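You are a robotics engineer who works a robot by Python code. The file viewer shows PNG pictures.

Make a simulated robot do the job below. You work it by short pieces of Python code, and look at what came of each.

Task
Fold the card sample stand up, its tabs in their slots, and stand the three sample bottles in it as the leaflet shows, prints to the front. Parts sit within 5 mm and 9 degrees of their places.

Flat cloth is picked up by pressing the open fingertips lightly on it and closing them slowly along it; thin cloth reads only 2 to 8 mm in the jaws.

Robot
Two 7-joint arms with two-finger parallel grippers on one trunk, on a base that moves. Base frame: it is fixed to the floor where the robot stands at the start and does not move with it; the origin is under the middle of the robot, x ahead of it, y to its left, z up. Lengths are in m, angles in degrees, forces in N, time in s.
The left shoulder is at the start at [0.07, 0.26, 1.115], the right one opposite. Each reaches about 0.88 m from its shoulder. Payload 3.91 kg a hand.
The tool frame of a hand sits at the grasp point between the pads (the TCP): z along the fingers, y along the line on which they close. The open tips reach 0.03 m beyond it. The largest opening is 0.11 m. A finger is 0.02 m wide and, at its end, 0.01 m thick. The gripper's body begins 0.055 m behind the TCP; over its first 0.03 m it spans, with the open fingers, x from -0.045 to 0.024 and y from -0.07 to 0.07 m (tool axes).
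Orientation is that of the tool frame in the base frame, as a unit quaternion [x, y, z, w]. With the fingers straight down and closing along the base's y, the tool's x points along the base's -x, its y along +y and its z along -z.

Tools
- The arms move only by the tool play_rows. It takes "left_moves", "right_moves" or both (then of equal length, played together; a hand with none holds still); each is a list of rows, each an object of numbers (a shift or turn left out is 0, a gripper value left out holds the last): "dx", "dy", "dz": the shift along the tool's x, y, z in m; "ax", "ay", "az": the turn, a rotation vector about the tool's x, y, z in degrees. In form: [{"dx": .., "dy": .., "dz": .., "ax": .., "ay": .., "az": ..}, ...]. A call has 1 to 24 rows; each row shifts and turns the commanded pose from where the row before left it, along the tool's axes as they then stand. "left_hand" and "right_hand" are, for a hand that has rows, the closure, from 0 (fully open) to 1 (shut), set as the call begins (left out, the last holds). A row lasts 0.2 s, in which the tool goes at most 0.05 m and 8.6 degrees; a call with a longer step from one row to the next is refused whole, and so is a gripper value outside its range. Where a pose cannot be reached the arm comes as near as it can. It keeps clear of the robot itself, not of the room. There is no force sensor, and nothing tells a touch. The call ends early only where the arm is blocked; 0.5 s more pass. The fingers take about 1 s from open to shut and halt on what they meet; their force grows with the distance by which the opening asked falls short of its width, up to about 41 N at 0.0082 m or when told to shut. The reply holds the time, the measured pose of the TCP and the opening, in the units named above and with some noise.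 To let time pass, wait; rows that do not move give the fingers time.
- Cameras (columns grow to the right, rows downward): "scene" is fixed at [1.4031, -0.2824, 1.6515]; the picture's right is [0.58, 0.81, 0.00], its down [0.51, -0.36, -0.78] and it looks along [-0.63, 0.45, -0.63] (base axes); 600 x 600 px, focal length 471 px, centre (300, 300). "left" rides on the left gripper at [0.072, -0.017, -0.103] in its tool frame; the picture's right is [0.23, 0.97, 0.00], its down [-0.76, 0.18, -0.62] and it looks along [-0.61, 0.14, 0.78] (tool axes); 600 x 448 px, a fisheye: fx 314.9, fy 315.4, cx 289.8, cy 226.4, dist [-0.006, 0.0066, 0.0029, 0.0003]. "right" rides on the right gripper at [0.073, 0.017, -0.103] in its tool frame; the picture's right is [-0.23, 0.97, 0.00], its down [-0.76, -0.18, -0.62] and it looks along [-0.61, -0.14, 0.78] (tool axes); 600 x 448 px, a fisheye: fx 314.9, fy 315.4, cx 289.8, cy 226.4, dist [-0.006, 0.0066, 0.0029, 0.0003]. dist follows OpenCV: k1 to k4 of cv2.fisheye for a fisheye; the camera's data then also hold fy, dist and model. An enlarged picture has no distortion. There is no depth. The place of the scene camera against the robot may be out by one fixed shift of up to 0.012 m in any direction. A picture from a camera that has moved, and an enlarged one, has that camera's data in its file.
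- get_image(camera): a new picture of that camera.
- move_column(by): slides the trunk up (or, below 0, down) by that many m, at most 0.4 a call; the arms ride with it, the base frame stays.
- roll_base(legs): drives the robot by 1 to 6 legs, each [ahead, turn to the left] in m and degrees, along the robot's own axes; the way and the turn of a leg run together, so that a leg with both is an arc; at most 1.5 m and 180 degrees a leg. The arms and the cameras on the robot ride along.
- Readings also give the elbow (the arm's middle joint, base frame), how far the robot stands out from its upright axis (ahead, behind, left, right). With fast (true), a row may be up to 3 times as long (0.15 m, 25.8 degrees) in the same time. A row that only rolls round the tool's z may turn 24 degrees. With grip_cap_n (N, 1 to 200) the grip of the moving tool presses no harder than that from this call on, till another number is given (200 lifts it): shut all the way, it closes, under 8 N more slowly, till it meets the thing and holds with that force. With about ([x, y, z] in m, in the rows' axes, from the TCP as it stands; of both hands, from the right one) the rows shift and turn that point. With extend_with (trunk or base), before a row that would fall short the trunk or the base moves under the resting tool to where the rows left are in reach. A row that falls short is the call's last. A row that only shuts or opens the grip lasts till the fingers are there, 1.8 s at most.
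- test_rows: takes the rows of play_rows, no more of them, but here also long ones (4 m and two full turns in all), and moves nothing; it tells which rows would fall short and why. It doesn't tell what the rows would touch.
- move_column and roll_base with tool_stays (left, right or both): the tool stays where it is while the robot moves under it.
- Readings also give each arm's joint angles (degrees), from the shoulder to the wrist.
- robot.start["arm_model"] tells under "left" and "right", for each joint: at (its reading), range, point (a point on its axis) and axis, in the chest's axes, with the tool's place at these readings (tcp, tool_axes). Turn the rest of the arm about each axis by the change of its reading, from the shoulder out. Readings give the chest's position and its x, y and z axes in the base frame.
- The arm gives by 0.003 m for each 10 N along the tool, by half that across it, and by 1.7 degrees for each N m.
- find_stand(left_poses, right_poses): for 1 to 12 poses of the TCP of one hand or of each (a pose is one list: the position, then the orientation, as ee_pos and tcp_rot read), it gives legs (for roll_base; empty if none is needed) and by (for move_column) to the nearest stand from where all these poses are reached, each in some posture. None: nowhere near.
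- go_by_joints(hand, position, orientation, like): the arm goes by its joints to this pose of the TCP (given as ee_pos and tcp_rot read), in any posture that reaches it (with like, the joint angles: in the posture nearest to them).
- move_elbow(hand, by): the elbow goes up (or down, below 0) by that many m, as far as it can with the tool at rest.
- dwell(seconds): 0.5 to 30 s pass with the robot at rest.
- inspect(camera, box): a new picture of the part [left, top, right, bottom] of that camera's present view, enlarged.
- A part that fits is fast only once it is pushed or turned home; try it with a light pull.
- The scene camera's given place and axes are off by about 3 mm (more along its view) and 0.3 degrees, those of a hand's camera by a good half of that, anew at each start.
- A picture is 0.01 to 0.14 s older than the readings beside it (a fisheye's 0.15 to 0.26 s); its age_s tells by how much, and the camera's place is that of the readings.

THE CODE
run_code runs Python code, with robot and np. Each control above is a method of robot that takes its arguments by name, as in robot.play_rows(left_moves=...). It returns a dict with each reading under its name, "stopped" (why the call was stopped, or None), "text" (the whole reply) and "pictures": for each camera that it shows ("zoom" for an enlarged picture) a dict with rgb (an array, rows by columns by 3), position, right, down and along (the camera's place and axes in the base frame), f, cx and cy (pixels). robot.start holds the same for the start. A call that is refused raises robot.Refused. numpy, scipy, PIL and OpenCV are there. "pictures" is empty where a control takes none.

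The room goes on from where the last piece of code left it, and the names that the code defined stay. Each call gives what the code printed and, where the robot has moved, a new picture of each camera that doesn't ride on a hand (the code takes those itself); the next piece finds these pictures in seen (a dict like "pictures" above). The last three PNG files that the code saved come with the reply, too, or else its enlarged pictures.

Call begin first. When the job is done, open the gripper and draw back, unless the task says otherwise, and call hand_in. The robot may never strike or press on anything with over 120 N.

Request:
begin()

```text
The code runs in /workdir/runs/start0.
t: 0.0
left_ee_pos: [0.4295, 0.4654, 1.1131]
left_tcp_rot: [0.0, 1.0, 0.0, 0.0]
left_gripper_width: 0.1099
left_joint angles: [-15.0, 140.6, 17.0, 104.9, -68.8, 44.7, 128.5]
left_elbow: [0.1747, 0.4959, 1.3959]
right_ee_pos: [0.3163, -0.0168, 1.1913]
right_tcp_rot: [0.001, 1.0, 0.0, 0.001]
right_gripper_width: 0.11
right_joint angles: [142.2, 5.9, -80.4, 107.7, -83.6, 53.5, -160.2]
right_elbow: [0.2988, -0.2697, 1.418]
trunk travel left (down, up): [-0.625, 0.315]
robot x, y, heading: [0.0008, 0.0045, 0.0]
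stands out: [0.483, 0.284, 0.575, 0.334]
chest position: [-0.0001, -0.0005, 1.1145]
chest axes: [[1.0, 0.0, -0.0001], [0.0, 1.0, -0.0002], [0.0001, 0.0002, 1.0]]
at 0 s; pictures: scene
```

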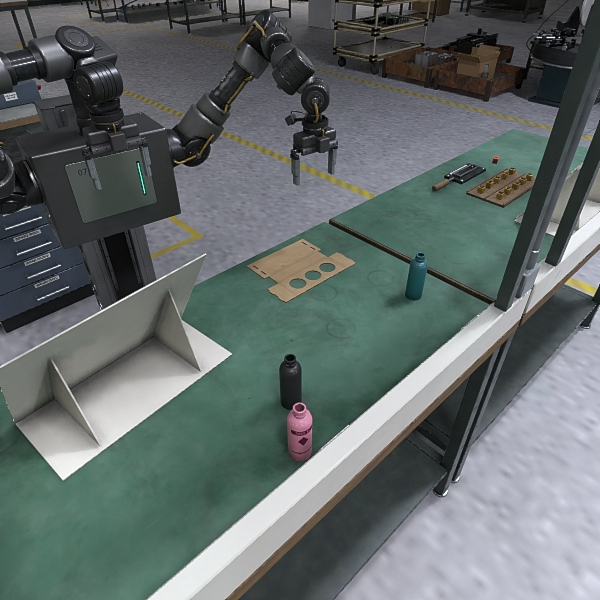

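```python
import numpy as np, cv2, json
from PIL import Image
print(robot.start.keys())
print(robot.start['arm_model'])
def save(p,name):
    Image.fromarray(p['rgb']).save(name)
r=robot.inspect(camera='scene',box=[235,210,375,330]); print(r['text']); save(r['pictures']['zoom'],'a.png')
r=robot.get_image(camera='left'); print(r['text']); save(r['pictures']['left'],'l.png')
r=robot.get_image(camera='right'); print(r['text']); save(r['pictures']['right'],'r.png')
print({k:v for k,v in r['pictures']['right'].items() if k!='rgb'})
```

```text
dict_keys(['stopped', 'text', 't', 'left_ee_pos', 'left_tcp_rot', 'left_gripper_width', 'left_joint angles', 'left_elbow', 'right_ee_pos', 'right_tcp_rot', 'right_gripper_width', 'right_joint angles', 'right_elbow', 'trunk travel left (down, up)', 'robot x, y, heading', 'stands out', 'chest position', 'chest axes', 'pictures', 'arm_model'])
{'left': {'at': [-14.97, 140.55, 16.98, 104.91, -68.76, 44.71, 128.54], 'range': [[-66.0, 170.0], [-23.0, 147.0], [-147.0, 147.0], [2.0, 144.0], [-84.0, 84.0], [-115.0, 115.0], [-172.0, 172.0]], 'point': [[0.0699, 0.1876, 0.0001], [0.0699, 0.2599, 0.0001], [0.0925, 0.3321, 0.0848], [0.1754, 0.4933, 0.2804], [0.3952, 0.4221, 0.2425], [0.4292, 0.4648, 0.1874], [0.4292, 0.4648, 0.1324]], 'axis': [[0.0, -1.0, -0.0002], [0.9661, 0.0, -0.2581], [-0.1993, -0.6353, -0.7461], [0.1252, 0.7387, -0.6623], [-0.4427, -0.5559, -0.7036], [-0.7822, 0.623, 0.0], [-0.0002, -0.0001, 1.0]], 'slides': [False, False, False, False, False, False, False], 'tcp': [0.4292, 0.4648, -0.0026], 'tool_axes': [[-1.0, -0.0001, -0.0002], [-0.0001, 1.0, 0.0001], [0.0002, 0.0001, -1.0]]}, 'right': {'at': [142.19, 5.88, -80.42, 107.69, -83.65, 53.49, -160.22], 'range': [[-66.0, 170.0], [-23.0, 147.0], [-147.0, 147.0], [2.0, 144.0], [-84.0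, 84.0], [-115.0, 115.0], [-172.0, 172.0]], 'point': [[0.0699, -0.188, 0.0], [0.0699, -0.2604, 0.0], [0.1391, -0.272, 0.0893], [0.2984, -0.2688, 0.3031], [0.2574, -0.0385, 0.3128], [0.3161, -0.0174, 0.2667], [0.3161, -0.0174, 0.2117]], 'axis': [[0.0, -1.0, -0.0002], [0.7901, 0.0001, -0.613], [0.6097, -0.1026, 0.7859], [-0.7895, -0.1656, 0.5909], [0.5598, 0.2004, 0.8041], [-0.3374, 0.9414, 0.0003], [0.0004, 0.0004, -1.0]], 'slides': [False, False, False, False, False, False, False], 'tcp': [0.3162, -0.0173, 0.0767], 'tool_axes': [[-1.0, 0.0012, -0.0004], [0.0012, 1.0, 0.0004], [0.0004, 0.0004, -1.0]]}}
4.29 times; it has an f, cx and cy of its own
taken
taken
{'position': array([ 2.4270e-01, -5.0000e-04,  1.2941e+00]), 'right': array([2.287e-01, 9.735e-01, 6.000e-04]), 'down': array([ 0.7622, -0.1794,  0.6219]), 'along': array([ 0.6055, -0.1416, -0.7831]), 'f': 314.9, 'cx': 289.8, 'cy': 226.4, 'fy': 315.4, 'dist': array([-0.006 ,  0.0066,  0.0029,  0.0003]), 'model': 'fisheye', 'age_s': 0.211}
at 0 s; pictures: a.png, l.png, r.png
```

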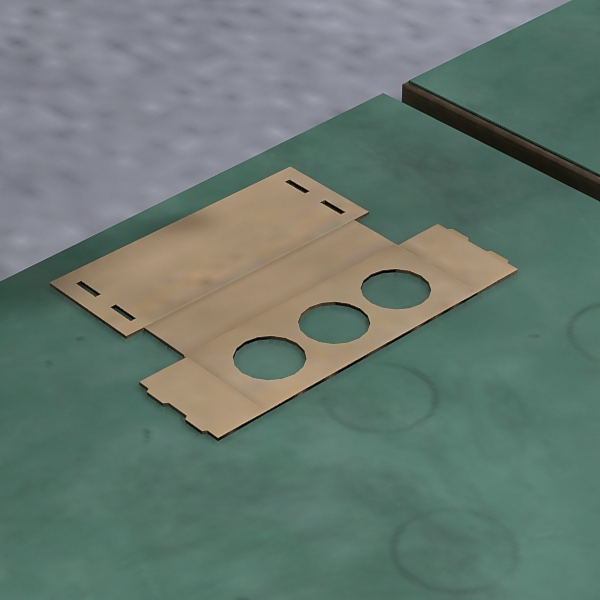

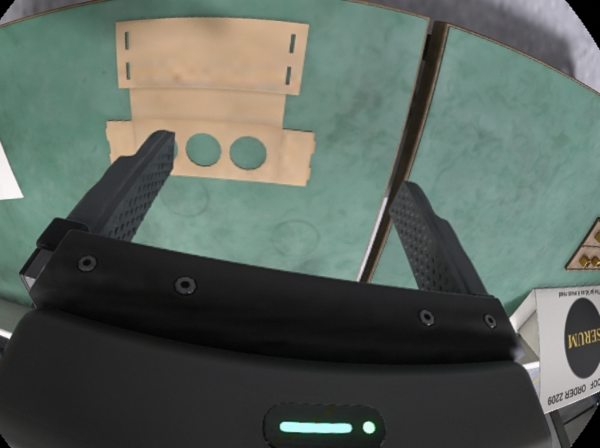

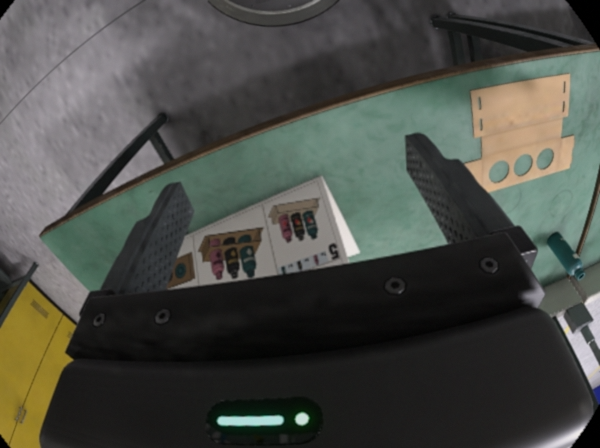

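```python
from scipy.spatial.transform import Rotation as Rot
import time
S={}
def upd(r):
    for k,v in r.items():
        if k not in('pictures','text'): S[k]=v
    return r
upd(robot.start)
def pose(h):
    return np.array(S[h+'_ee_pos'],float), Rot.from_quat(S[h+'_tcp_rot'])
def ray(p,u,v):
    fx=p['f'];fy=p.get('fy',fx)
    if p.get('model')=='fisheye':
        K=np.array([[fx,0,p['cx']],[0,fy,p['cy']],[0,0,1.]])
        x,y=cv2.fisheye.undistortPoints(np.array([[[u,v]]],float),K,np.array(p['dist'],float))[0,0]
    else:
        x=(u-p['cx'])/fx;y=(v-p['cy'])/fy
    d=x*np.array(p['right'])+y*np.array(p['down'])+np.array(p['along'])
    return np.array(p['position'],float),d/np.linalg.norm(d)
def onz(p,u,v,z):
    o,d=ray(p,u,v); return o+d*(z-o[2])/d[2]
def proj(p,X):
    X=np.array(X,float)-np.array(p['position'])
    c=np.array([X@p['right'],X@p['down'],X@p['along']])
    fx=p['f'];fy=p.get('fy',fx)
    if p.get('model')=='fisheye':
        r=np.hypot(c[0],c[1]);th=np.arctan2(r,c[2]);k=p['dist']
        td=th*(1+k[0]*th**2+k[1]*th**4+k[2]*th**6+k[3]*th**8)
        return np.array([p['cx']+fx*td*c[0]/max(r,1e-9),p['cy']+fy*td*c[1]/max(r,1e-9)])
    return np.array([p['cx']+fx*c[0]/c[2],p['cy']+fy*c[1]/c[2]])
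def tri(rays):
    A=np.zeros((3,3));b=np.zeros(3)
    for o,d in rays:
        M=np.eye(3)-np.outer(d,d);A+=M;b+=M@o
    X=np.linalg.solve(A,b)
    return X,[float(np.linalg.norm(np.cross(X-o,d))) for o,d in rays]
np.set_printoptions(precision=4,suppress=True)
def zoom(cam,box,name=None):
    r=robot.inspect(camera=cam,box=[int(b) for b in box]); p=r['pictures']['zoom']
    if name: save(p,name)
    return p
def img(cam,name=None):
    r=robot.get_image(camera=cam); p=r['pictures'][cam]
    if name: save(p,name)
    return p
L0=img('left');R0=img('right');S0=img('scene')
Z1=zoom('left',[95,0,325,200],'a.png')
Z2=zoom('right',[160,150,370,300],'b.png')
Z3=zoom('scene',[235,210,375,330])
print({k:v for k,v in Z1.items() if k!='rgb'})
import inspect as ins
print([m for m in dir(robot) if not m.startswith('_')])
```

```text
{'position': array([0.3559, 0.4488, 1.2166]), 'right': array([-0.2268,  0.9739, -0.0006]), 'down': array([0.7616, 0.1778, 0.6231]), 'along': array([ 0.6069,  0.1409, -0.7822]), 'f': 576.4, 'cx': 521.0, 'cy': 626.4, 'age_s': 0.216}
['Refused', 'start']
at 0 s; pictures: a.png, b.png
```

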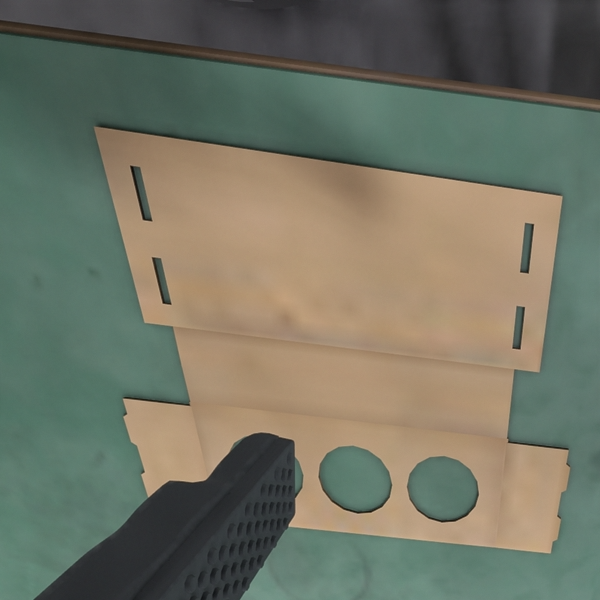

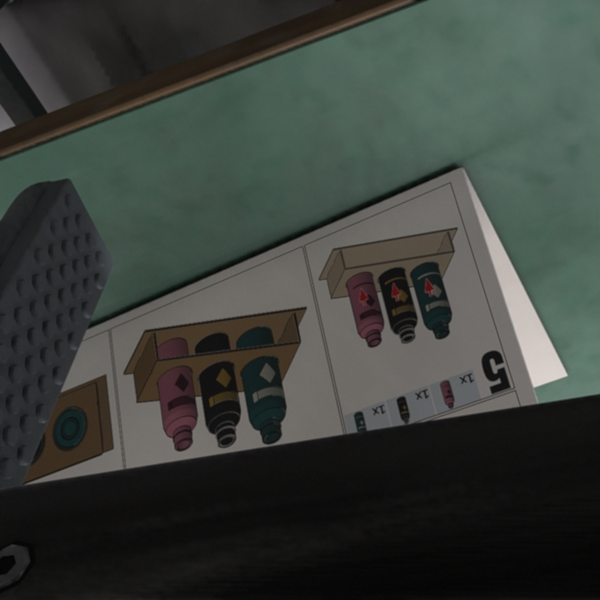

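```python
for a,b in [((95,127),(50,284)),((562,196),(291,167)),((540,372),(369,212)),((144,323),(127,336)),((551,553),(518,269)),((123,398),(139,381))]:
    print(tri([ray(Z1,*a),ray(Z3,*b)]))
print(tri([ray(Z2,464,167),ray(S0,206,330)]))
for uv in [(232,354),(64,479),(16,423),(206,254),(0,366),(415,297),(290,405),(300,458)]:
    print(uv,onz(S0,*uv,0.80))
print(onz(Z2,464,167,.8),onz(Z2,567,377,.8))
```

```text
(array([0.3863, 0.2524, 0.8632]), [0.000484701238536301, 0.0004847012385362007])
(array([0.3626, 0.4713, 0.8669]), [0.0009144228719119313, 0.0009144228719119157])
(array([0.4439, 0.4812, 0.8661]), [0.0012356062658002793, 0.0012356062658002386])
(array([0.4686, 0.2619, 0.8643]), [0.0003253967549530196, 0.0003253967549530413])
(array([0.5605, 0.5198, 0.8653]), [0.0023608030533009672, 0.0023608030533010913])
(array([0.5142, 0.2425, 0.8639]), [8.824577636226719e-05, 8.824577636219147e-05])
(array([0.5204, 0.0189, 0.8224]), [0.026137475488201597, 0.026137475488201636])
(232, 354) [0.6187 0.0669 0.8   ]
(64, 479) [ 0.7281 -0.3686  0.8   ]
(16, 423) [ 0.5296 -0.4189  0.8   ]
(206, 254) [0.1654 0.2222 0.8   ]
(0, 366) [ 0.3233 -0.4174  0.8   ]
(415, 297) [0.7247 0.6138 0.8   ]
(290, 405) [0.8365 0.0947 0.8   ]
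(300, 458) [0.9593 0.0347 0.8   ]
[ 0.5251 -0.0065  0.8   ] [0.7332 0.0427 0.8   ]
at 0 s; pictures: none, as the robot has not moved
```

```python
def rows_between(p0,R0,p1,R1,step=0.04,ang=7.5,n=None):
    rv=(R0.inv()*R1).as_rotvec()
    if n is None: n=int(max(1,np.ceil(np.linalg.norm(p1-p0)/step),np.ceil(np.degrees(np.linalg.norm(rv))/ang)))
    return [(p0+(p1-p0)*i/n,R0*Rot.from_rotvec(rv*i/n)) for i in range(1,n+1)]
def to_rows(p0,R0,poses):
    rows=[]
    for p,R in poses:
        d=R0.inv().apply(p-p0);a=np.degrees((R0.inv()*R).as_rotvec())
        rows.append(dict(dx=float(d[0]),dy=float(d[1]),dz=float(d[2]),ax=float(a[0]),ay=float(a[1]),az=float(a[2])))
        p0,R0=p,R
    return rows
CMD={h:pose(h) for h in('left','right')}
def sync(h=None):
    for k in ([h] if h else ['left','right']): CMD[k]=pose(k)
def stat(h):
    p,R=pose(h);pc,Rc=CMD[h]
    print(h,'p',p,'err mm',(p-pc)*1000,'rot err',np.degrees((R*Rc.inv()).as_rotvec()).round(1),'w',S[h+'_gripper_width'],'j',S[h+'_joint angles'],'t',S['t'])
def play(paths,grips={},quiet=False,**kw):
    # paths: {hand:[(p,R),...]}
    n=max(len(v) for v in paths.values())
    paths={h:list(v)+[v[-1]]*(n-len(v)) for h,v in paths.items()}
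    for i in range(0,n,24):
        args=dict(kw)
        for h,v in paths.items():
            args[h+'_moves']=to_rows(*CMD[h],v[i:i+24])
            if i==0 and grips.get(h) is not None: args[h+'_hand']=grips[h]
        r=upd(robot.play_rows(**args))
        for h,v in paths.items(): CMD[h]=v[i:i+24][-1]
        if r['stopped']:
            print('STOPPED',r['stopped']);print(r['text'])
            for h in paths: stat(h);sync(h)
            return False
    if not quiet:
        for h in paths: stat(h)
    return True
def path(h,wps,step=0.04,ang=7.5,start=None):
    p0,R0=start or CMD[h];out=[]
    for p,R in wps:
        p=p0 if p is None else np.array(p,float);R=R0 if R is None else R
        out+=rows_between(p0,R0,p,R,step,ang);p0,R0=p,R
    return out
def go(h,p=None,R=None,g=None,step=0.04,ang=7.5,**kw):
    return play({h:path(h,[(p,R)],step,ang)},{h:g},**kw)
def test(h,wps):
    p0,R0=CMD[h];ps=[]
    for p,R in wps: ps.append((np.array(p,float),R))
    r=robot.test_rows(**{h+'_moves':to_rows(p0,R0,ps)}); return r['text']
def frame(z,y):
    z=np.array(z,float);z/=np.linalg.norm(z);y=np.array(y,float);y=y-z*(y@z);y/=np.linalg.norm(y)
    return Rot.from_matrix(np.c_[np.cross(y,z),y,z])
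DOWN=frame([0,0,-1],[0,1,0])
def Rz(a): return Rot.from_euler('z',a,degrees=True)
def Ry(a): return Rot.from_euler('y',a,degrees=True)
def Rx(a): return Rot.from_euler('x',a,degrees=True)
for uv in [(232,354),(64,479),(16,423),(415,297),(290,405),(300,458)]:
    print(uv,onz(S0,*uv,0.863))
print(onz(Z2,464,167,.863),onz(Z2,567,377,.863))
print(test('right',[([0.36,-0.17,1.20],Ry(-25)*DOWN)]))
```

```text
(232, 354) [0.6767 0.0411 0.863 ]
(64, 479) [ 0.778  -0.3623  0.863 ]
(16, 423) [ 0.5943 -0.4088  0.863 ]
(415, 297) [0.7749 0.5475 0.863 ]
(290, 405) [0.8784 0.0668 0.863 ]
(300, 458) [0.9922 0.0112 0.863 ]
[ 0.4891 -0.0057  0.863 ] [0.6706 0.0372 0.863 ]
every row is in reach
at 0 s; pictures: scene
```

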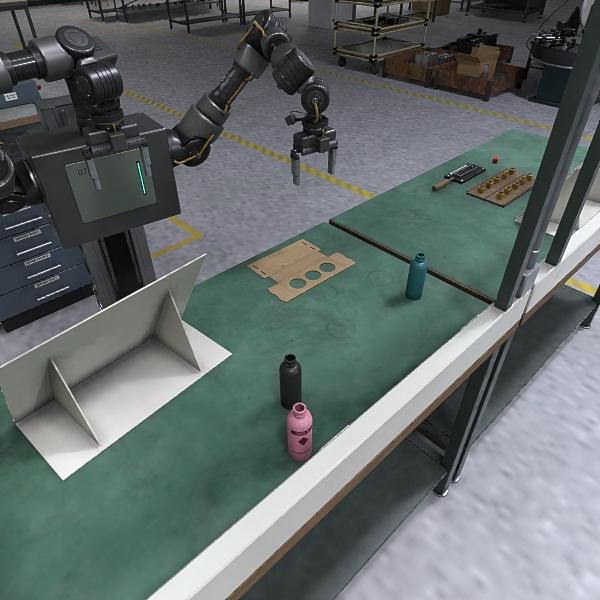

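```python
Rv=Rz(10)*Ry(-38)*DOWN
print(test('right',[([0.39,-0.23,1.19],Rv)]))
go('right',[0.39,-0.23,1.19],Rv)
p=img('right'); Image.fromarray(p['rgb'][::-1,::-1]).save('a.png')
```

```text
right hand would fall short: row 1 (row 1: joint 5, 7 at its end (1 is at the shoulder); short by 0.023 m and 4.0 degrees; the last pose is in reach with the trunk moved by -0.1 m; with extend_with the robot looks for a place from which the rows are in reach)
right p [ 0.3821 -0.2077  1.1892] err mm [-7.9 22.3 -0.8] rot err [-0.4  3.7 -1. ] w 0.11 j [148.5, 38.7, -84.2, 139.2, -82.9, 27.4, -172.6] t 1.9
at 2 s; pictures: scene, a.png
```

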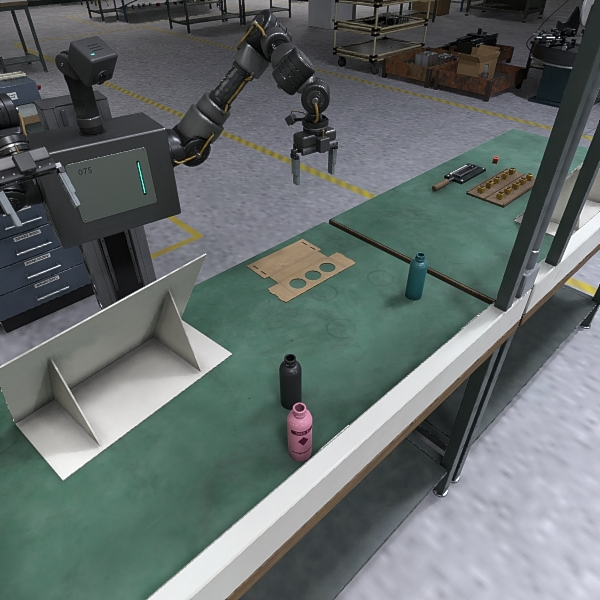

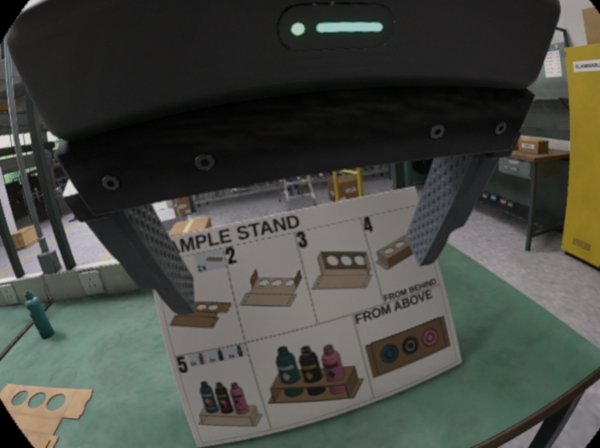

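```python
print(S['stopped'])
def zf(cam,box,name):
    p=zoom(cam,box); Image.fromarray(p['rgb'][::-1,::-1]).save(name); return p
def fb(x0,y0,x1,y1): return [600-x1,448-y1,600-x0,448-y0]
zf('right',fb(160,215,320,345),'a.png')
zf('right',fb(295,190,450,325),'b.png')
zf('right',fb(175,300,465,448),'c.png')
```

```text
None
at 2 s; pictures: a.png, b.png, c.png
```

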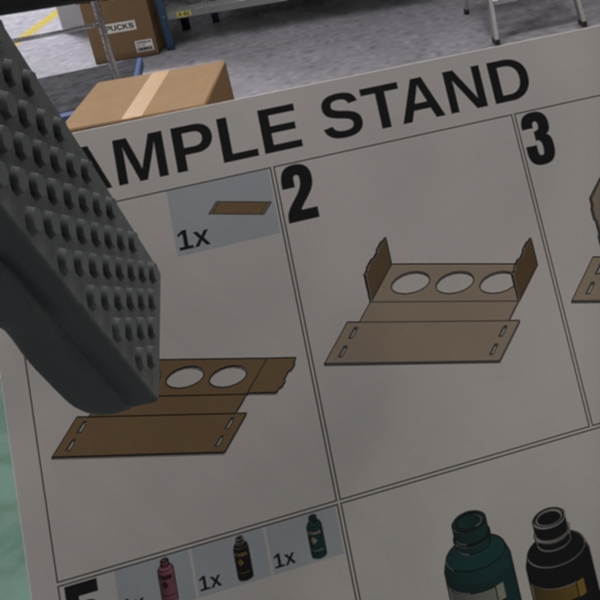

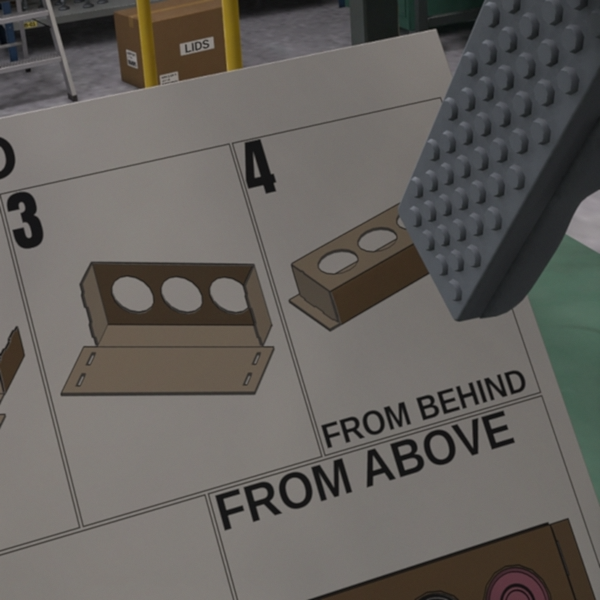

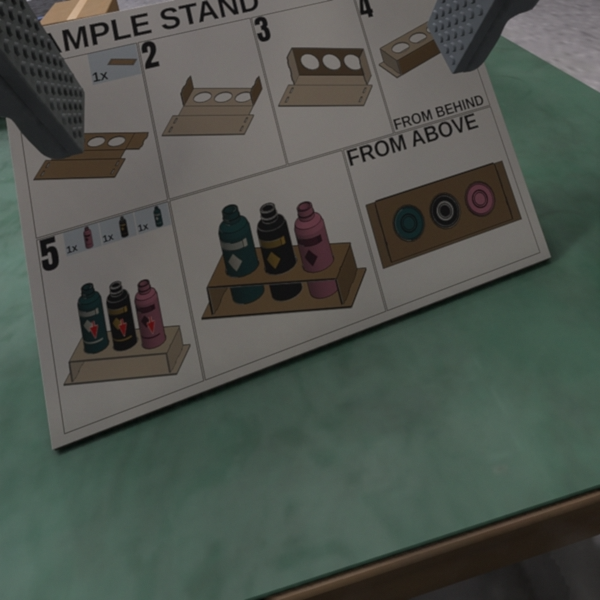

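```python
sync('right')
zf('right',fb(180,335,275,440),'a.png')
zf('right',fb(255,325,375,420),'b.png')
zf('right',fb(355,290,465,400),'c.png')
```

```text
at 2 s; pictures: a.png, b.png, c.png
```

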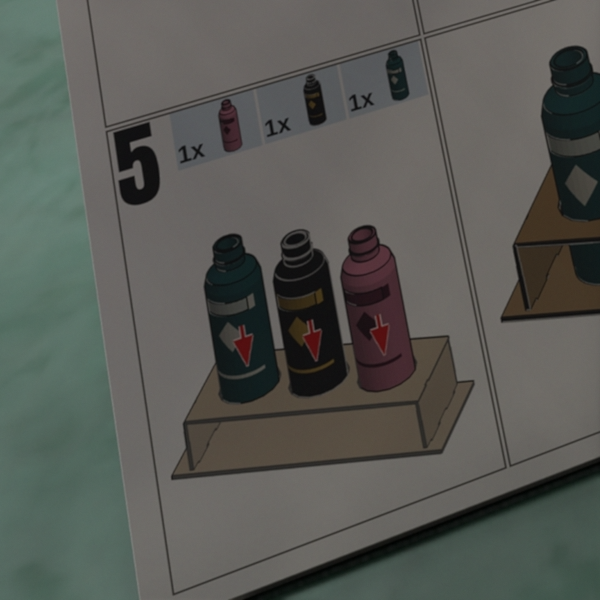

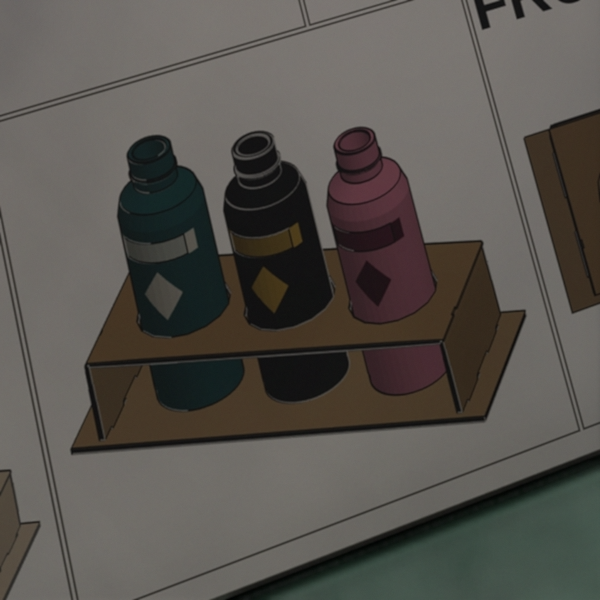

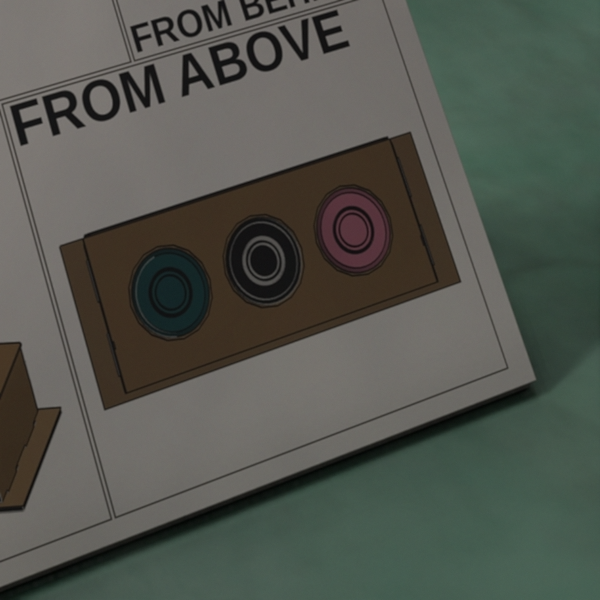

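```python
zf('right',fb(232,250,312,330),'a.png')
zf('right',fb(302,228,382,308),'b.png')
zf('right',fb(360,215,440,295),'c.png')
```

```text
at 2 s; pictures: a.png, b.png, c.png
```

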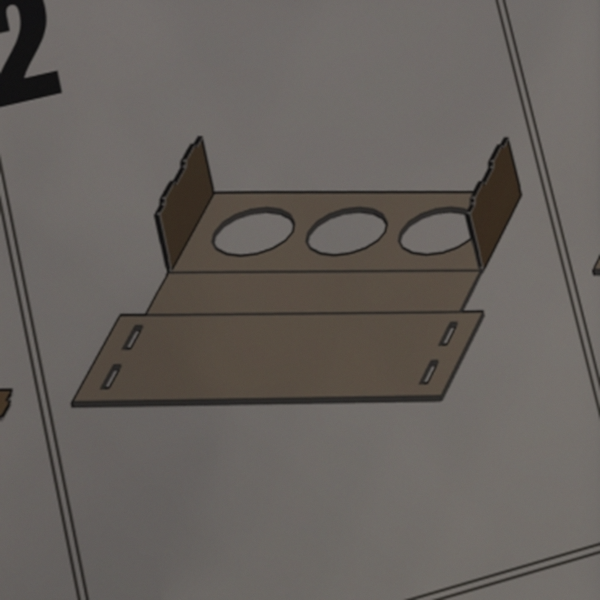

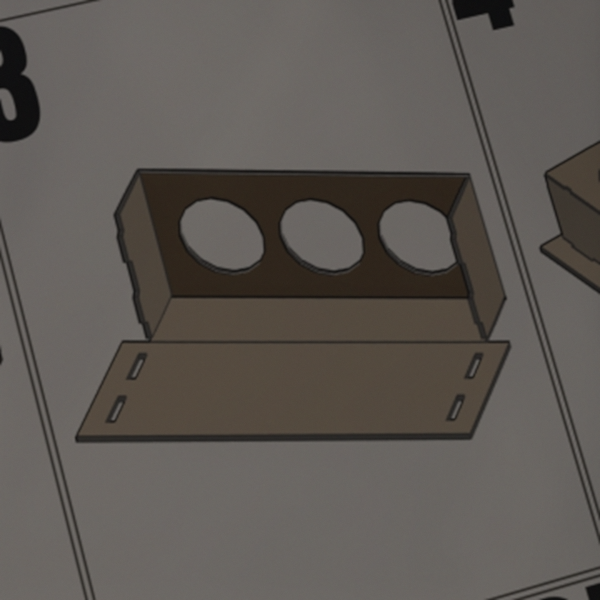

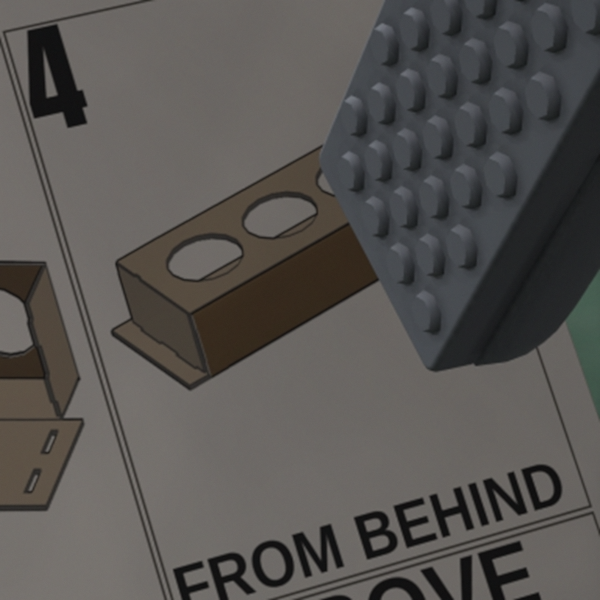

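```python
AM=robot.start['arm_model']
def fk(h,q,full=False):
    m=AM[h];R=np.eye(3);t=np.zeros(3);pts=[]
    for i in range(7):
        a=np.array(m['axis'][i]);a=a/np.linalg.norm(a);c=np.array(m['point'][i])
        pts.append((R@c+t,R@a))
        Ri=cv2.Rodrigues(a*np.radians(q[i]-m['at'][i]))[0]
        t=R@(c-Ri@c)+t;R=R@Ri
    p=R@np.array(m['tcp'])+t;Rt=R@np.array(m['tool_axes']).T
    return (p,Rt,pts) if full else (p,Rt)
def chest(): return np.array(S['chest position']),np.array(S['chest axes']).T
c,C=chest()
p,R=fk('right',S['right_joint angles']);print(C@p+c,pose('right')[0],(Rot.from_matrix(C@R)*pose('right')[1].inv()).as_rotvec())
print(test('left',[([0.49,0.40,1.02],DOWN)]))
go('left',[0.47,0.39,1.04],DOWN)
L1=img('left','a.png')
```

```text
[ 0.3813 -0.2073  1.19  ] [ 0.3821 -0.2077  1.1892] [0.0037 0.0022 0.0006]
every row is in reach
left p [0.4695 0.3909 1.0404] err mm [-0.5  0.9  0.4] rot err [0. 0. 0.] w 0.1099 j [-31.2, 139.6, 32.9, 109.9, -65.0, 34.6, 145.3] t 3.2
at 3 s; pictures: scene, a.png
```

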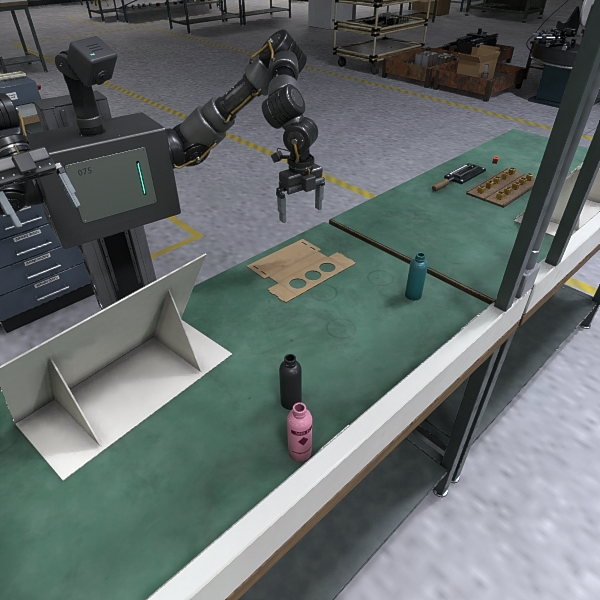

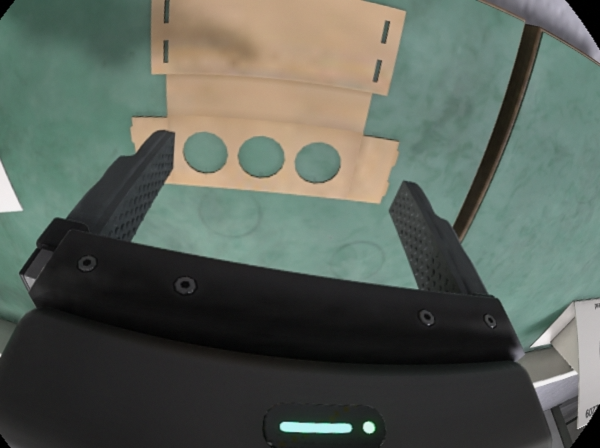

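```python
ZA=zoom('left',[320,115,420,215],'a.png')
ZB=zoom('left',[320,0,420,100],'b.png')
ZC=zoom('scene',[262,262,312,312],'c.png')
ZD=zoom('left',[120,0,420,300])
```

```text
at 3 s; pictures: a.png, b.png, c.png
```

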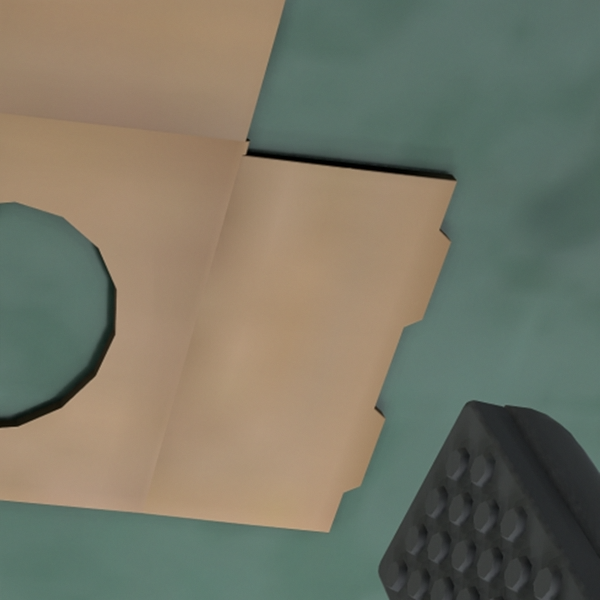

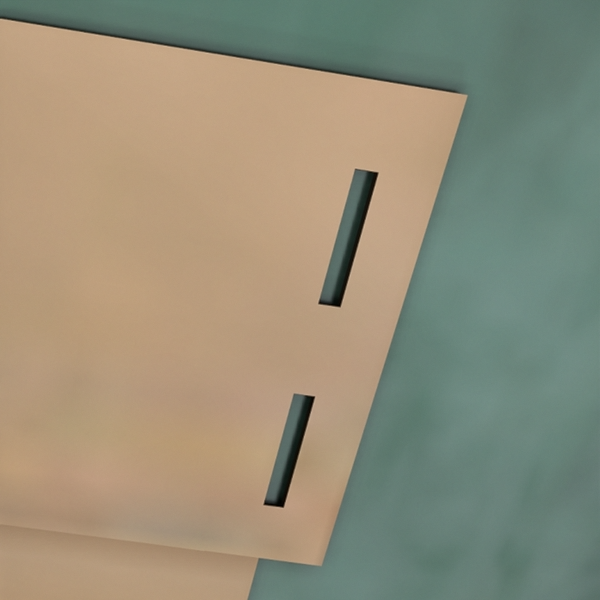

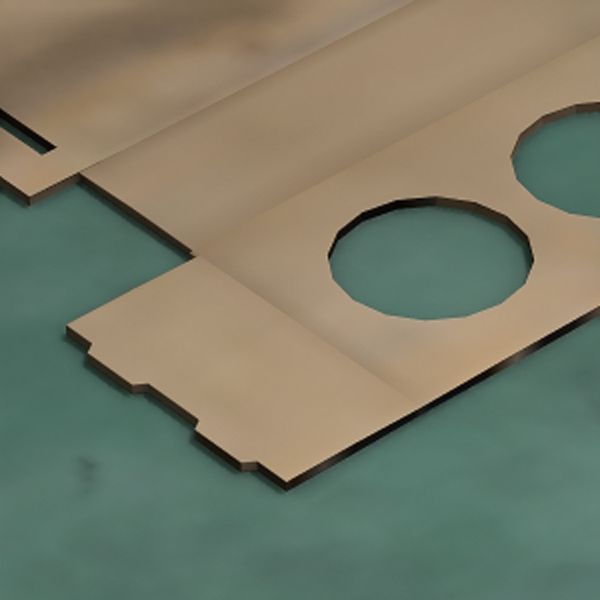

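```python
for a,b in [((467,95),(562,196)),((322,566),(540,372))]:
    print(tri([ray(ZB,*a),ray(Z1,*b)]))
for a,b in [((329,532),(551,553)),((456,180),(569,450))]:
    print(tri([ray(ZA,*a),ray(Z1,*b)]))
print(tri([ray(ZB,467,95),ray(Z3,291,167)]),tri([ray(ZA,329,532),ray(Z3,518,269)]))
def projN(p,X):
    X=X-np.array(p['position'])
    c=np.stack([X@np.array(p['right']),X@np.array(p['down']),X@np.array(p['along'])],-1)
    fx=p['f'];fy=p.get('fy',fx)
    if p.get('model')=='fisheye':
        r=np.hypot(c[...,0],c[...,1]);th=np.arctan2(r,c[...,2]);k=p['dist']
        td=th*(1+k[0]*th**2+k[1]*th**4+k[2]*th**6+k[3]*th**8)/np.maximum(r,1e-9)
        return p['cx']+fx*td*c[...,0],p['cy']+fy*td*c[...,1]
    return p['cx']+fx*c[...,0]/c[...,2],p['cy']+fy*c[...,1]/c[...,2]
def ortho(p,cx,cy,z,half,name,n=900,grid=0.01):
    # up = +x, left = +y
    s=np.linspace(half,-half,n);Y,X=np.meshgrid(cy+s,cx+s)
    u,v=projN(p,np.stack([X,Y,np.full_like(X,z)],-1))
    im=cv2.remap(p['rgb'],u.astype('f4'),v.astype('f4'),cv2.INTER_CUBIC)
    if grid:
        ov=im.copy()
        for k in range(int(np.ceil((cx-half)/grid)),int((cx+half)/grid)+1):
            r=int(round((cx+half-k*grid)/(2*half)*(n-1)));cv2.line(ov,(0,r),(n,r),(255,255,0) if k%5==0 else (255,255,255),1)
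            if k%5==0: cv2.putText(im,'%.2f'%(k*grid),(2,r-2),0,0.45,(255,255,0),1);cv2.putText(ov,'%.2f'%(k*grid),(2,r-2),0,0.45,(255,255,0),1)
        for k in range(int(np.ceil((cy-half)/grid)),int((cy+half)/grid)+1):
            r=int(round((cy+half-k*grid)/(2*half)*(n-1)));cv2.line(ov,(r,0),(r,n),(255,255,0) if k%5==0 else (255,255,255),1)
            if k%5==0: cv2.putText(im,'%.2f'%(k*grid),(r+2,12),0,0.45,(255,255,0),1);cv2.putText(ov,'%.2f'%(k*grid),(r+2,12),0,0.45,(255,255,0),1)
        im=cv2.addWeighted(im,0.75,ov,0.25,0)
    Image.fromarray(im).save(name);return im
ortho(ZD,0.47,0.38,0.865,0.16,'a.png')
ortho(Z3,0.47,0.38,0.865,0.16,'b.png')
ortho(S0,0.65,0.25,0.862,0.5,'c.png',grid=0.02)
```

```text
(array([0.3617, 0.4709, 0.8551]), [0.0006835424899638528, 0.0006835424899639773])
(array([0.446 , 0.4812, 0.8534]), [0.00039764656129722434, 0.00039764656129719983])
(array([0.5658, 0.52  , 0.8536]), [1.1108287656347846e-05, 1.1108287656559003e-05])
(array([0.4881, 0.5114, 0.8529]), [0.00042719321719561374, 0.00042719321719553795])
(array([0.3636, 0.4687, 0.8676]), [0.002465880839802991, 0.0024658808398029374]) (array([0.5613, 0.5182, 0.8649]), [0.00361971948826748, 0.0036197194882675006])
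at 3 s; pictures: a.png, b.png, c.png
```

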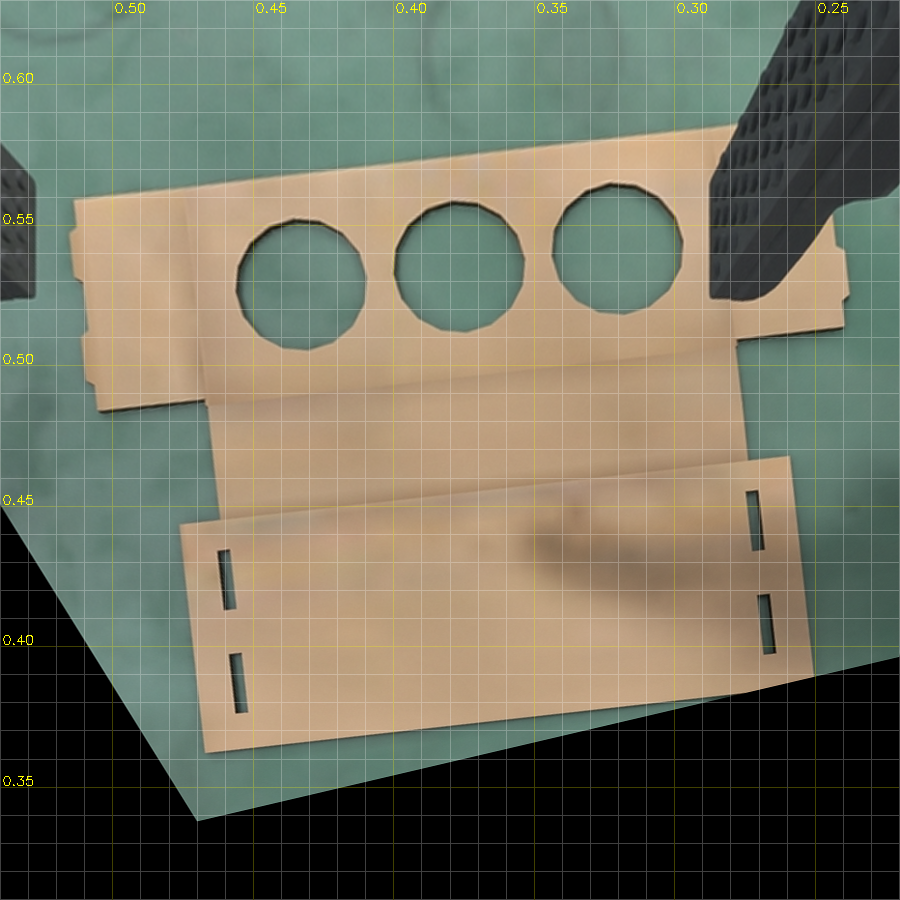

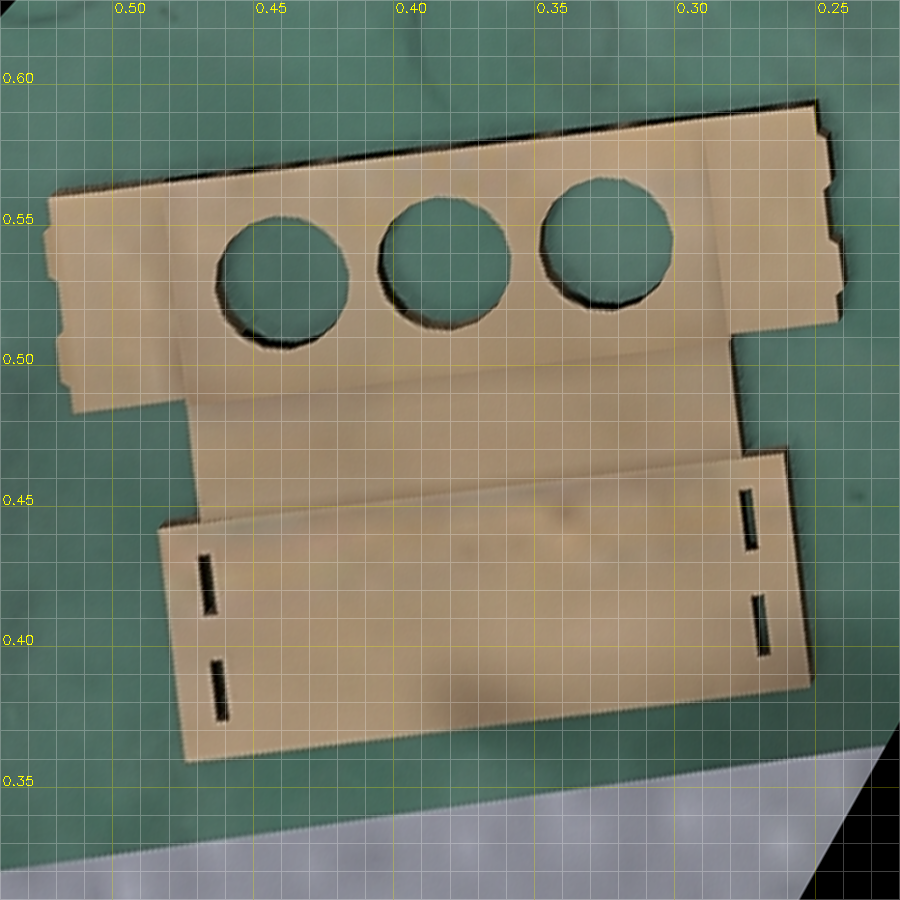

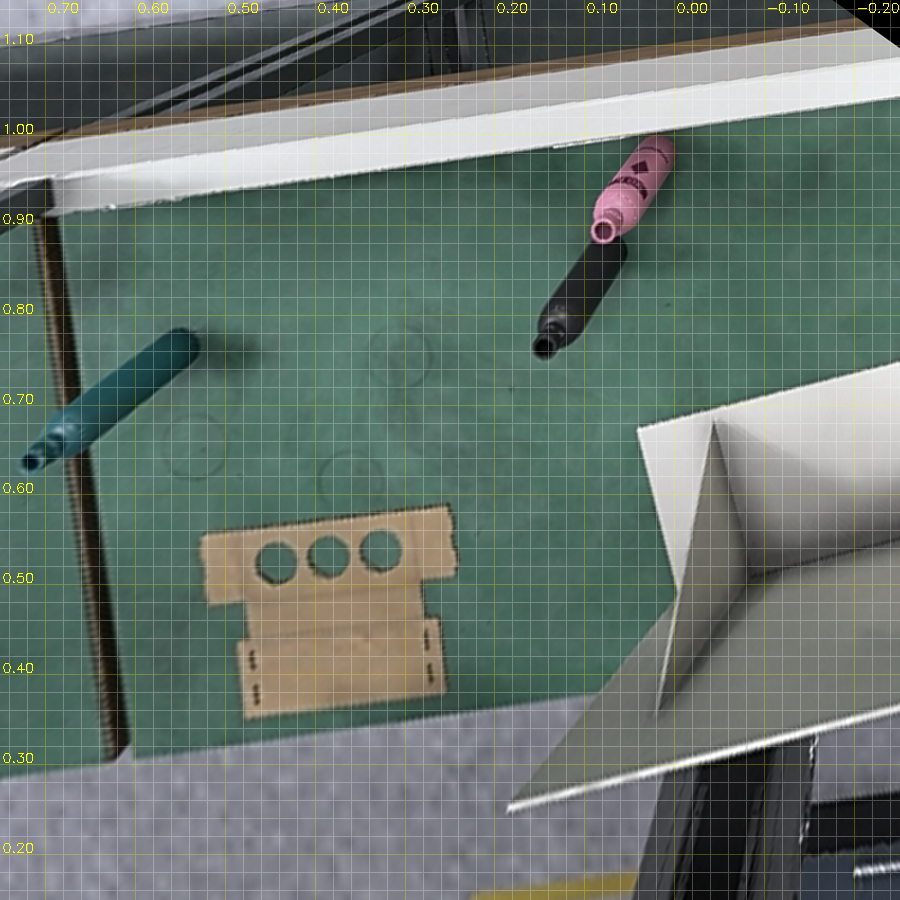

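```python
for uv in [(5,330),(92,293),(200,240),(440,495),(455,480)]: print(uv,onz(S0,*uv,0))
ZT=0.853
c1=onz(ZB,467,95,ZT);c2=onz(ZB,322,566,ZT);print(c1,c2)
for uv in [(95,127),(562,196),(540,372),(144,323),(174,327),(514,370),(551,553),(569,450),(123,398),(508,443),(190,406)]: print(uv,onz(Z1,*uv,ZT))
from scipy.optimize import least_squares
def ik(h,p,R,q0,c=None,C=None,wq=0.002,margin=3):
    if c is None: c,C=chest()
    pl=C.T@(np.array(p)-c);Rl=C.T@R.as_matrix()
    rg=np.array(AM[h]['range']);lo,hi=rg[:,0]+margin,rg[:,1]-margin
    mid=(lo+hi)/2;half=(hi-lo)/2
    def f(q):
        pp,RR=fk(h,q)
        return np.r_[(pp-pl)*10,cv2.Rodrigues(RR@Rl.T)[0].ravel()*2,wq*((q-mid)/half)**3*5]
    s=least_squares(f,np.clip(q0,lo+.1,hi-.1),bounds=(lo,hi),max_nfev=60)
    return s.x,np.linalg.norm(s.fun[:3])/10,np.degrees(np.linalg.norm(s.fun[3:6])/2)
for h in AM:
    p,R,pts=fk(h,np.array([0,0,0,0,0,0,0.]),True);print(h,p,R);print(np.array([np.r_[a,b] for a,b in pts]))
zoom('scene',[0,0,300,300],'a.png')
img('right','b.png')
```

```text
(5, 330) [-0.956  -0.4781  0.    ]
(92, 293) [-1.0101 -0.0168  0.    ]
(200, 240) [-1.1738  0.7408  0.    ]
(440, 495) [0.9685 0.6641 0.    ]
(455, 480) [0.9609 0.7565 0.    ]
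[0.3608 0.4713 0.853 ] [0.4456 0.4812 0.853 ]
(95, 127) [0.3874 0.2472 0.853 ]
(562, 196) [0.3623 0.4714 0.853 ]
(540, 372) [0.4464 0.4813 0.853 ]
(144, 323) [0.472  0.2556 0.853 ]
(174, 327) [0.4703 0.2719 0.853 ]
(514, 370) [0.4489 0.466  0.853 ]
(551, 553) [0.5661 0.5201 0.853 ]
(569, 450) [0.4885 0.5114 0.853 ]
(123, 398) [0.5191 0.236  0.853 ]
(508, 443) [0.493  0.4719 0.853 ]
(190, 406) [0.5148 0.2754 0.853 ]
left [ 0.0699  0.2601 -0.878 ] [[-1.      0.0001  0.0001]
 [ 0.0001  1.      0.0004]
 [-0.0001  0.0004 -1.    ]]
[[ 0.0699  0.1876  0.0001  0.     -1.     -0.0002]
 [ 0.0699  0.2599  0.0001  1.     -0.0001  0.0002]
 [ 0.0699  0.2599 -0.1135 -0.0002 -0.0001  1.    ]
 [ 0.1009  0.26   -0.3783 -0.0002 -1.     -0.0002]
 [ 0.0699  0.26   -0.6104  1.     -0.0001  0.0002]
 [ 0.0699  0.26   -0.688  -0.0002 -1.     -0.0003]
 [ 0.07    0.2601 -0.743  -0.0001 -0.0004  1.    ]]
right [ 0.0701 -0.2601 -0.8781] [[-1.      0.0001  0.0002]
 [ 0.0001  1.      0.0002]
 [-0.0002  0.0002 -1.    ]]
[[ 0.0699 -0.188   0.      0.     -1.     -0.0002]
 [ 0.0699 -0.2604 -0.     -1.     -0.     -0.0001]
 [ 0.07   -0.2603 -0.1136  0.0001  0.0002 -1.    ]
 [ 0.101  -0.2603 -0.3784  0.0001 -1.     -0.0002]
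 [ 0.07   -0.2602 -0.6105 -1.     -0.0001 -0.0002]
 [ 0.07   -0.2602 -0.6881  0.     -1.     -0.0002]
 [ 0.0701 -0.2602 -0.7431  0.0002  0.0002 -1.    ]]
at 3 s; pictures: a.png, b.png
```

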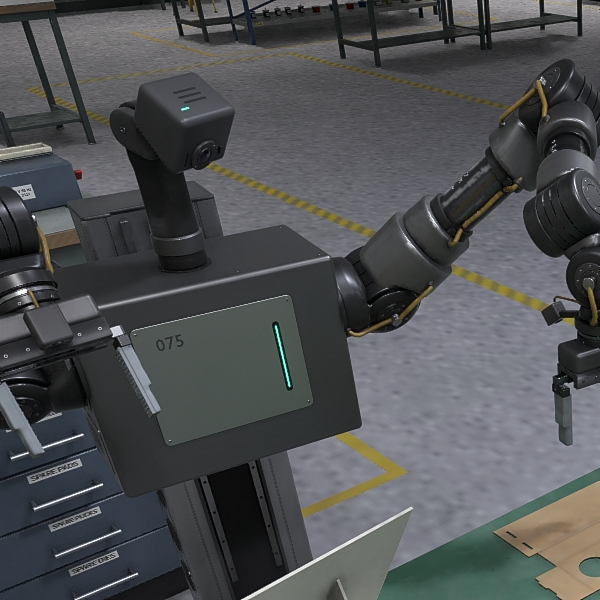

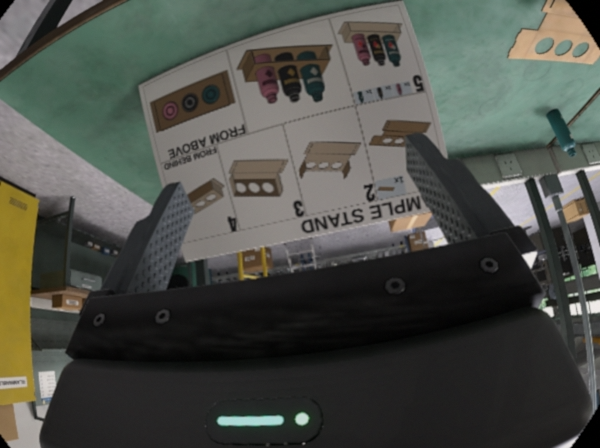

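```python
class Card: pass
K=Card();K.O=np.array([0.4594,0.3685,0.853]);K.psi=6.4
def W(u,v,w=0): return K.O+Rz(K.psi).apply([u,v,w])
def CU(X): return Rz(-K.psi).apply(np.array(X)-K.O)
def RW(R): return Rz(K.psi)*R
for uv in [(355,169),(378,172),(341,306),(318,304),(294,394),(315,396),(284,507),(264,505)]: print('slot',CU(onz(ZB,*uv,ZT)))
for uv in [(456,180),(441,230),(451,242),(423,319),(404,328),(376,408),(384,418),(361,486),(343,493),(329,532),(145,513),(248,141),(246,155)]: print('wing',CU(onz(ZA,*uv,ZT)))
rng=np.random.default_rng(0)
def margin(h,q):
    rg=np.array(AM[h]['range']);return float(np.min(np.minimum(q-rg[:,0],rg[:,1]-q)))
def ik_all(h,p,R,c,C,n=8):
    rg=np.array(AM[h]['range']);out=[]
    for i in range(n):
        q,e,a=ik(h,p,R,rng.uniform(rg[:,0],rg[:,1]),c,C,wq=0.004)
        if e<0.002 and a<1 and not any(np.abs(q-o).max()<15 for o in out): out.append(q)
    return sorted(out,key=lambda q:-margin(h,q))
t0=time.time()
for D,H in [(0.5,1.15),(0.5,1.3),(0.58,1.2)]:
    c=W(-D,0);c[2]=H;C=Rz(K.psi).as_matrix()
    print('D,H',D,H)
    for nm,p,R in [('down',W(.08,.1,.03),RW(DOWN)),('downflip',W(.08,.1,.03),RW(Rz(180)*DOWN)),('45',W(0,0,.02),RW(Ry(-45)*DOWN)),('45flip',W(0,0,.02),RW(Ry(-45)*Rz(180)*DOWN)),('80',W(-.07,.1,.02),RW(Ry(-80)*DOWN)),('80flip',W(-.07,.1,.02),RW(Ry(-80)*Rz(180)*DOWN))]:
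        print(' ',nm,[(q.round().astype(int).tolist(),round(margin('left',q))) for q in ik_all('left',p,R,c,C,5)[:3]])
print(time.time()-t0)
```

```text
slot [-0.0732  0.0957  0.    ]
slot [-0.0733  0.1004  0.    ]
slot [-0.0512  0.1006  0.    ]
slot [-0.051   0.0957  0.    ]
slot [-0.0346  0.0958  0.    ]
slot [-0.0347  0.1005  0.    ]
slot [-0.0125  0.1006  0.    ]
slot [-0.0123  0.0959  0.    ]
wing [0.044  0.1386 0.    ]
wing [0.0538 0.1392 0.    ]
wing [0.0559 0.1419 0.    ]
wing [0.072  0.1421 0.    ]
wing [0.0743 0.139  0.    ]
wing [0.0924 0.1393 0.    ]
wing [0.0944 0.1416 0.    ]
wing [0.1109 0.1421 0.    ]
wing [0.113  0.1389 0.    ]
wing [0.123 0.139 0.   ]
wing [0.1229 0.0986 0.    ]
wing [0.0413 0.0985 0.    ]
wing [0.0439 0.0988 0.    ]
D,H 0.5 1.15
  down [([103, 8, -116, 80, -68, 17, 163], 9)]
  downflip [([106, 6, -122, 81, -63, 20, -15], 21)]
  45 [([44, 8, -71, 117, 6, -109, 65], 6)]
  45flip [([41, 7, -65, 117, -3, -109, -112], 6), ([108, -18, -127, 113, -74, -35, 45], 5)]
  80 []
  80flip []
D,H 0.5 1.3
  down [([82, 6, -109, 65, -68, 1, 150], 16)]
  downflip [([85, 5, -116, 67, -63, 5, -26], 21), ([32, -13, -1, 74, -31, -110, -142], 5)]
  45 [([45, 12, -90, 100, 0, -88, 89], 27)]
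  45flip [([44, 11, -82, 100, -29, -88, -69], 27), ([7, -17, -45, 95, 71, -51, 147], 6)]
  80 [([-12, 6, -49, 106, 50, -8, -6], 29)]
  80flip [([-19, -2, -35, 107, 34, -5, 169], 3)]
D,H 0.58 1.2
  down [([93, -5, -122, 41, -69, 26, 140], 15), ([50, -12, -11, 61, 2, -112, 14], 3)]
  downflip [([95, -5, -128, 45, -64, 30, -35], 18), ([62, -14, -32, 35, 76, -112, 133], 3)]
  45 [([42, 7, -65, 99, 6, -92, 59], 23)]
  45flip [([40, 5, -55, 98, -28, -92, -97], 23), ([91, -5, -118, 93, -70, -45, 12], 14)]
  80 [([1, 2, -46, 115, 52, -27, -17], 25)]
  80flip [([-3, -1, -41, 115, 46, -26, 161], 11), ([73, 14, -122, 116, -39, -112, -21], 3)]
13.972046136856079
at 3 s; pictures: none, as the robot has not moved
```

```python
r=upd(robot.move_column(by=0.18));print(r['stopped'])
r=upd(robot.roll_base(legs=[[0,103.7],[0.317,0],[0,-97.3]]));print(r['text'])
sync()
```

```text
None
t: 16.7
left_ee_pos: [0.3275, 0.7602, 1.2188]
left_tcp_rot: [-0.068, 0.998, 0.0, 0.0]
left_gripper_width: 0.1099
left_joint angles: [-31.4, 139.4, 33.7, 109.6, -66.0, 34.6, 145.0]
left_elbow: [0.0927, 0.8303, 1.5326]
right_ee_pos: [0.3186, 0.157, 1.3692]
right_tcp_rot: [-0.138, 0.946, 0.045, 0.289]
right_gripper_width: 0.11
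right_joint angles: [148.1, 38.6, -83.3, 138.8, -83.8, 27.8, -173.0]
right_elbow: [0.2104, -0.1259, 1.5625]
trunk travel left (down, up): [-0.803, 0.137]
robot x, y, heading: [-0.0897, 0.3119, 7.5]
stands out: [0.523, 0.284, 0.577, 0.54]
chest position: [-0.0858, 0.3089, 1.2919]
chest axes: [[0.9909, 0.1343, -0.0001], [-0.1343, 0.9909, -0.0004], [0.0001, 0.0004, 1.0]]
at 17 s; pictures: scene
```

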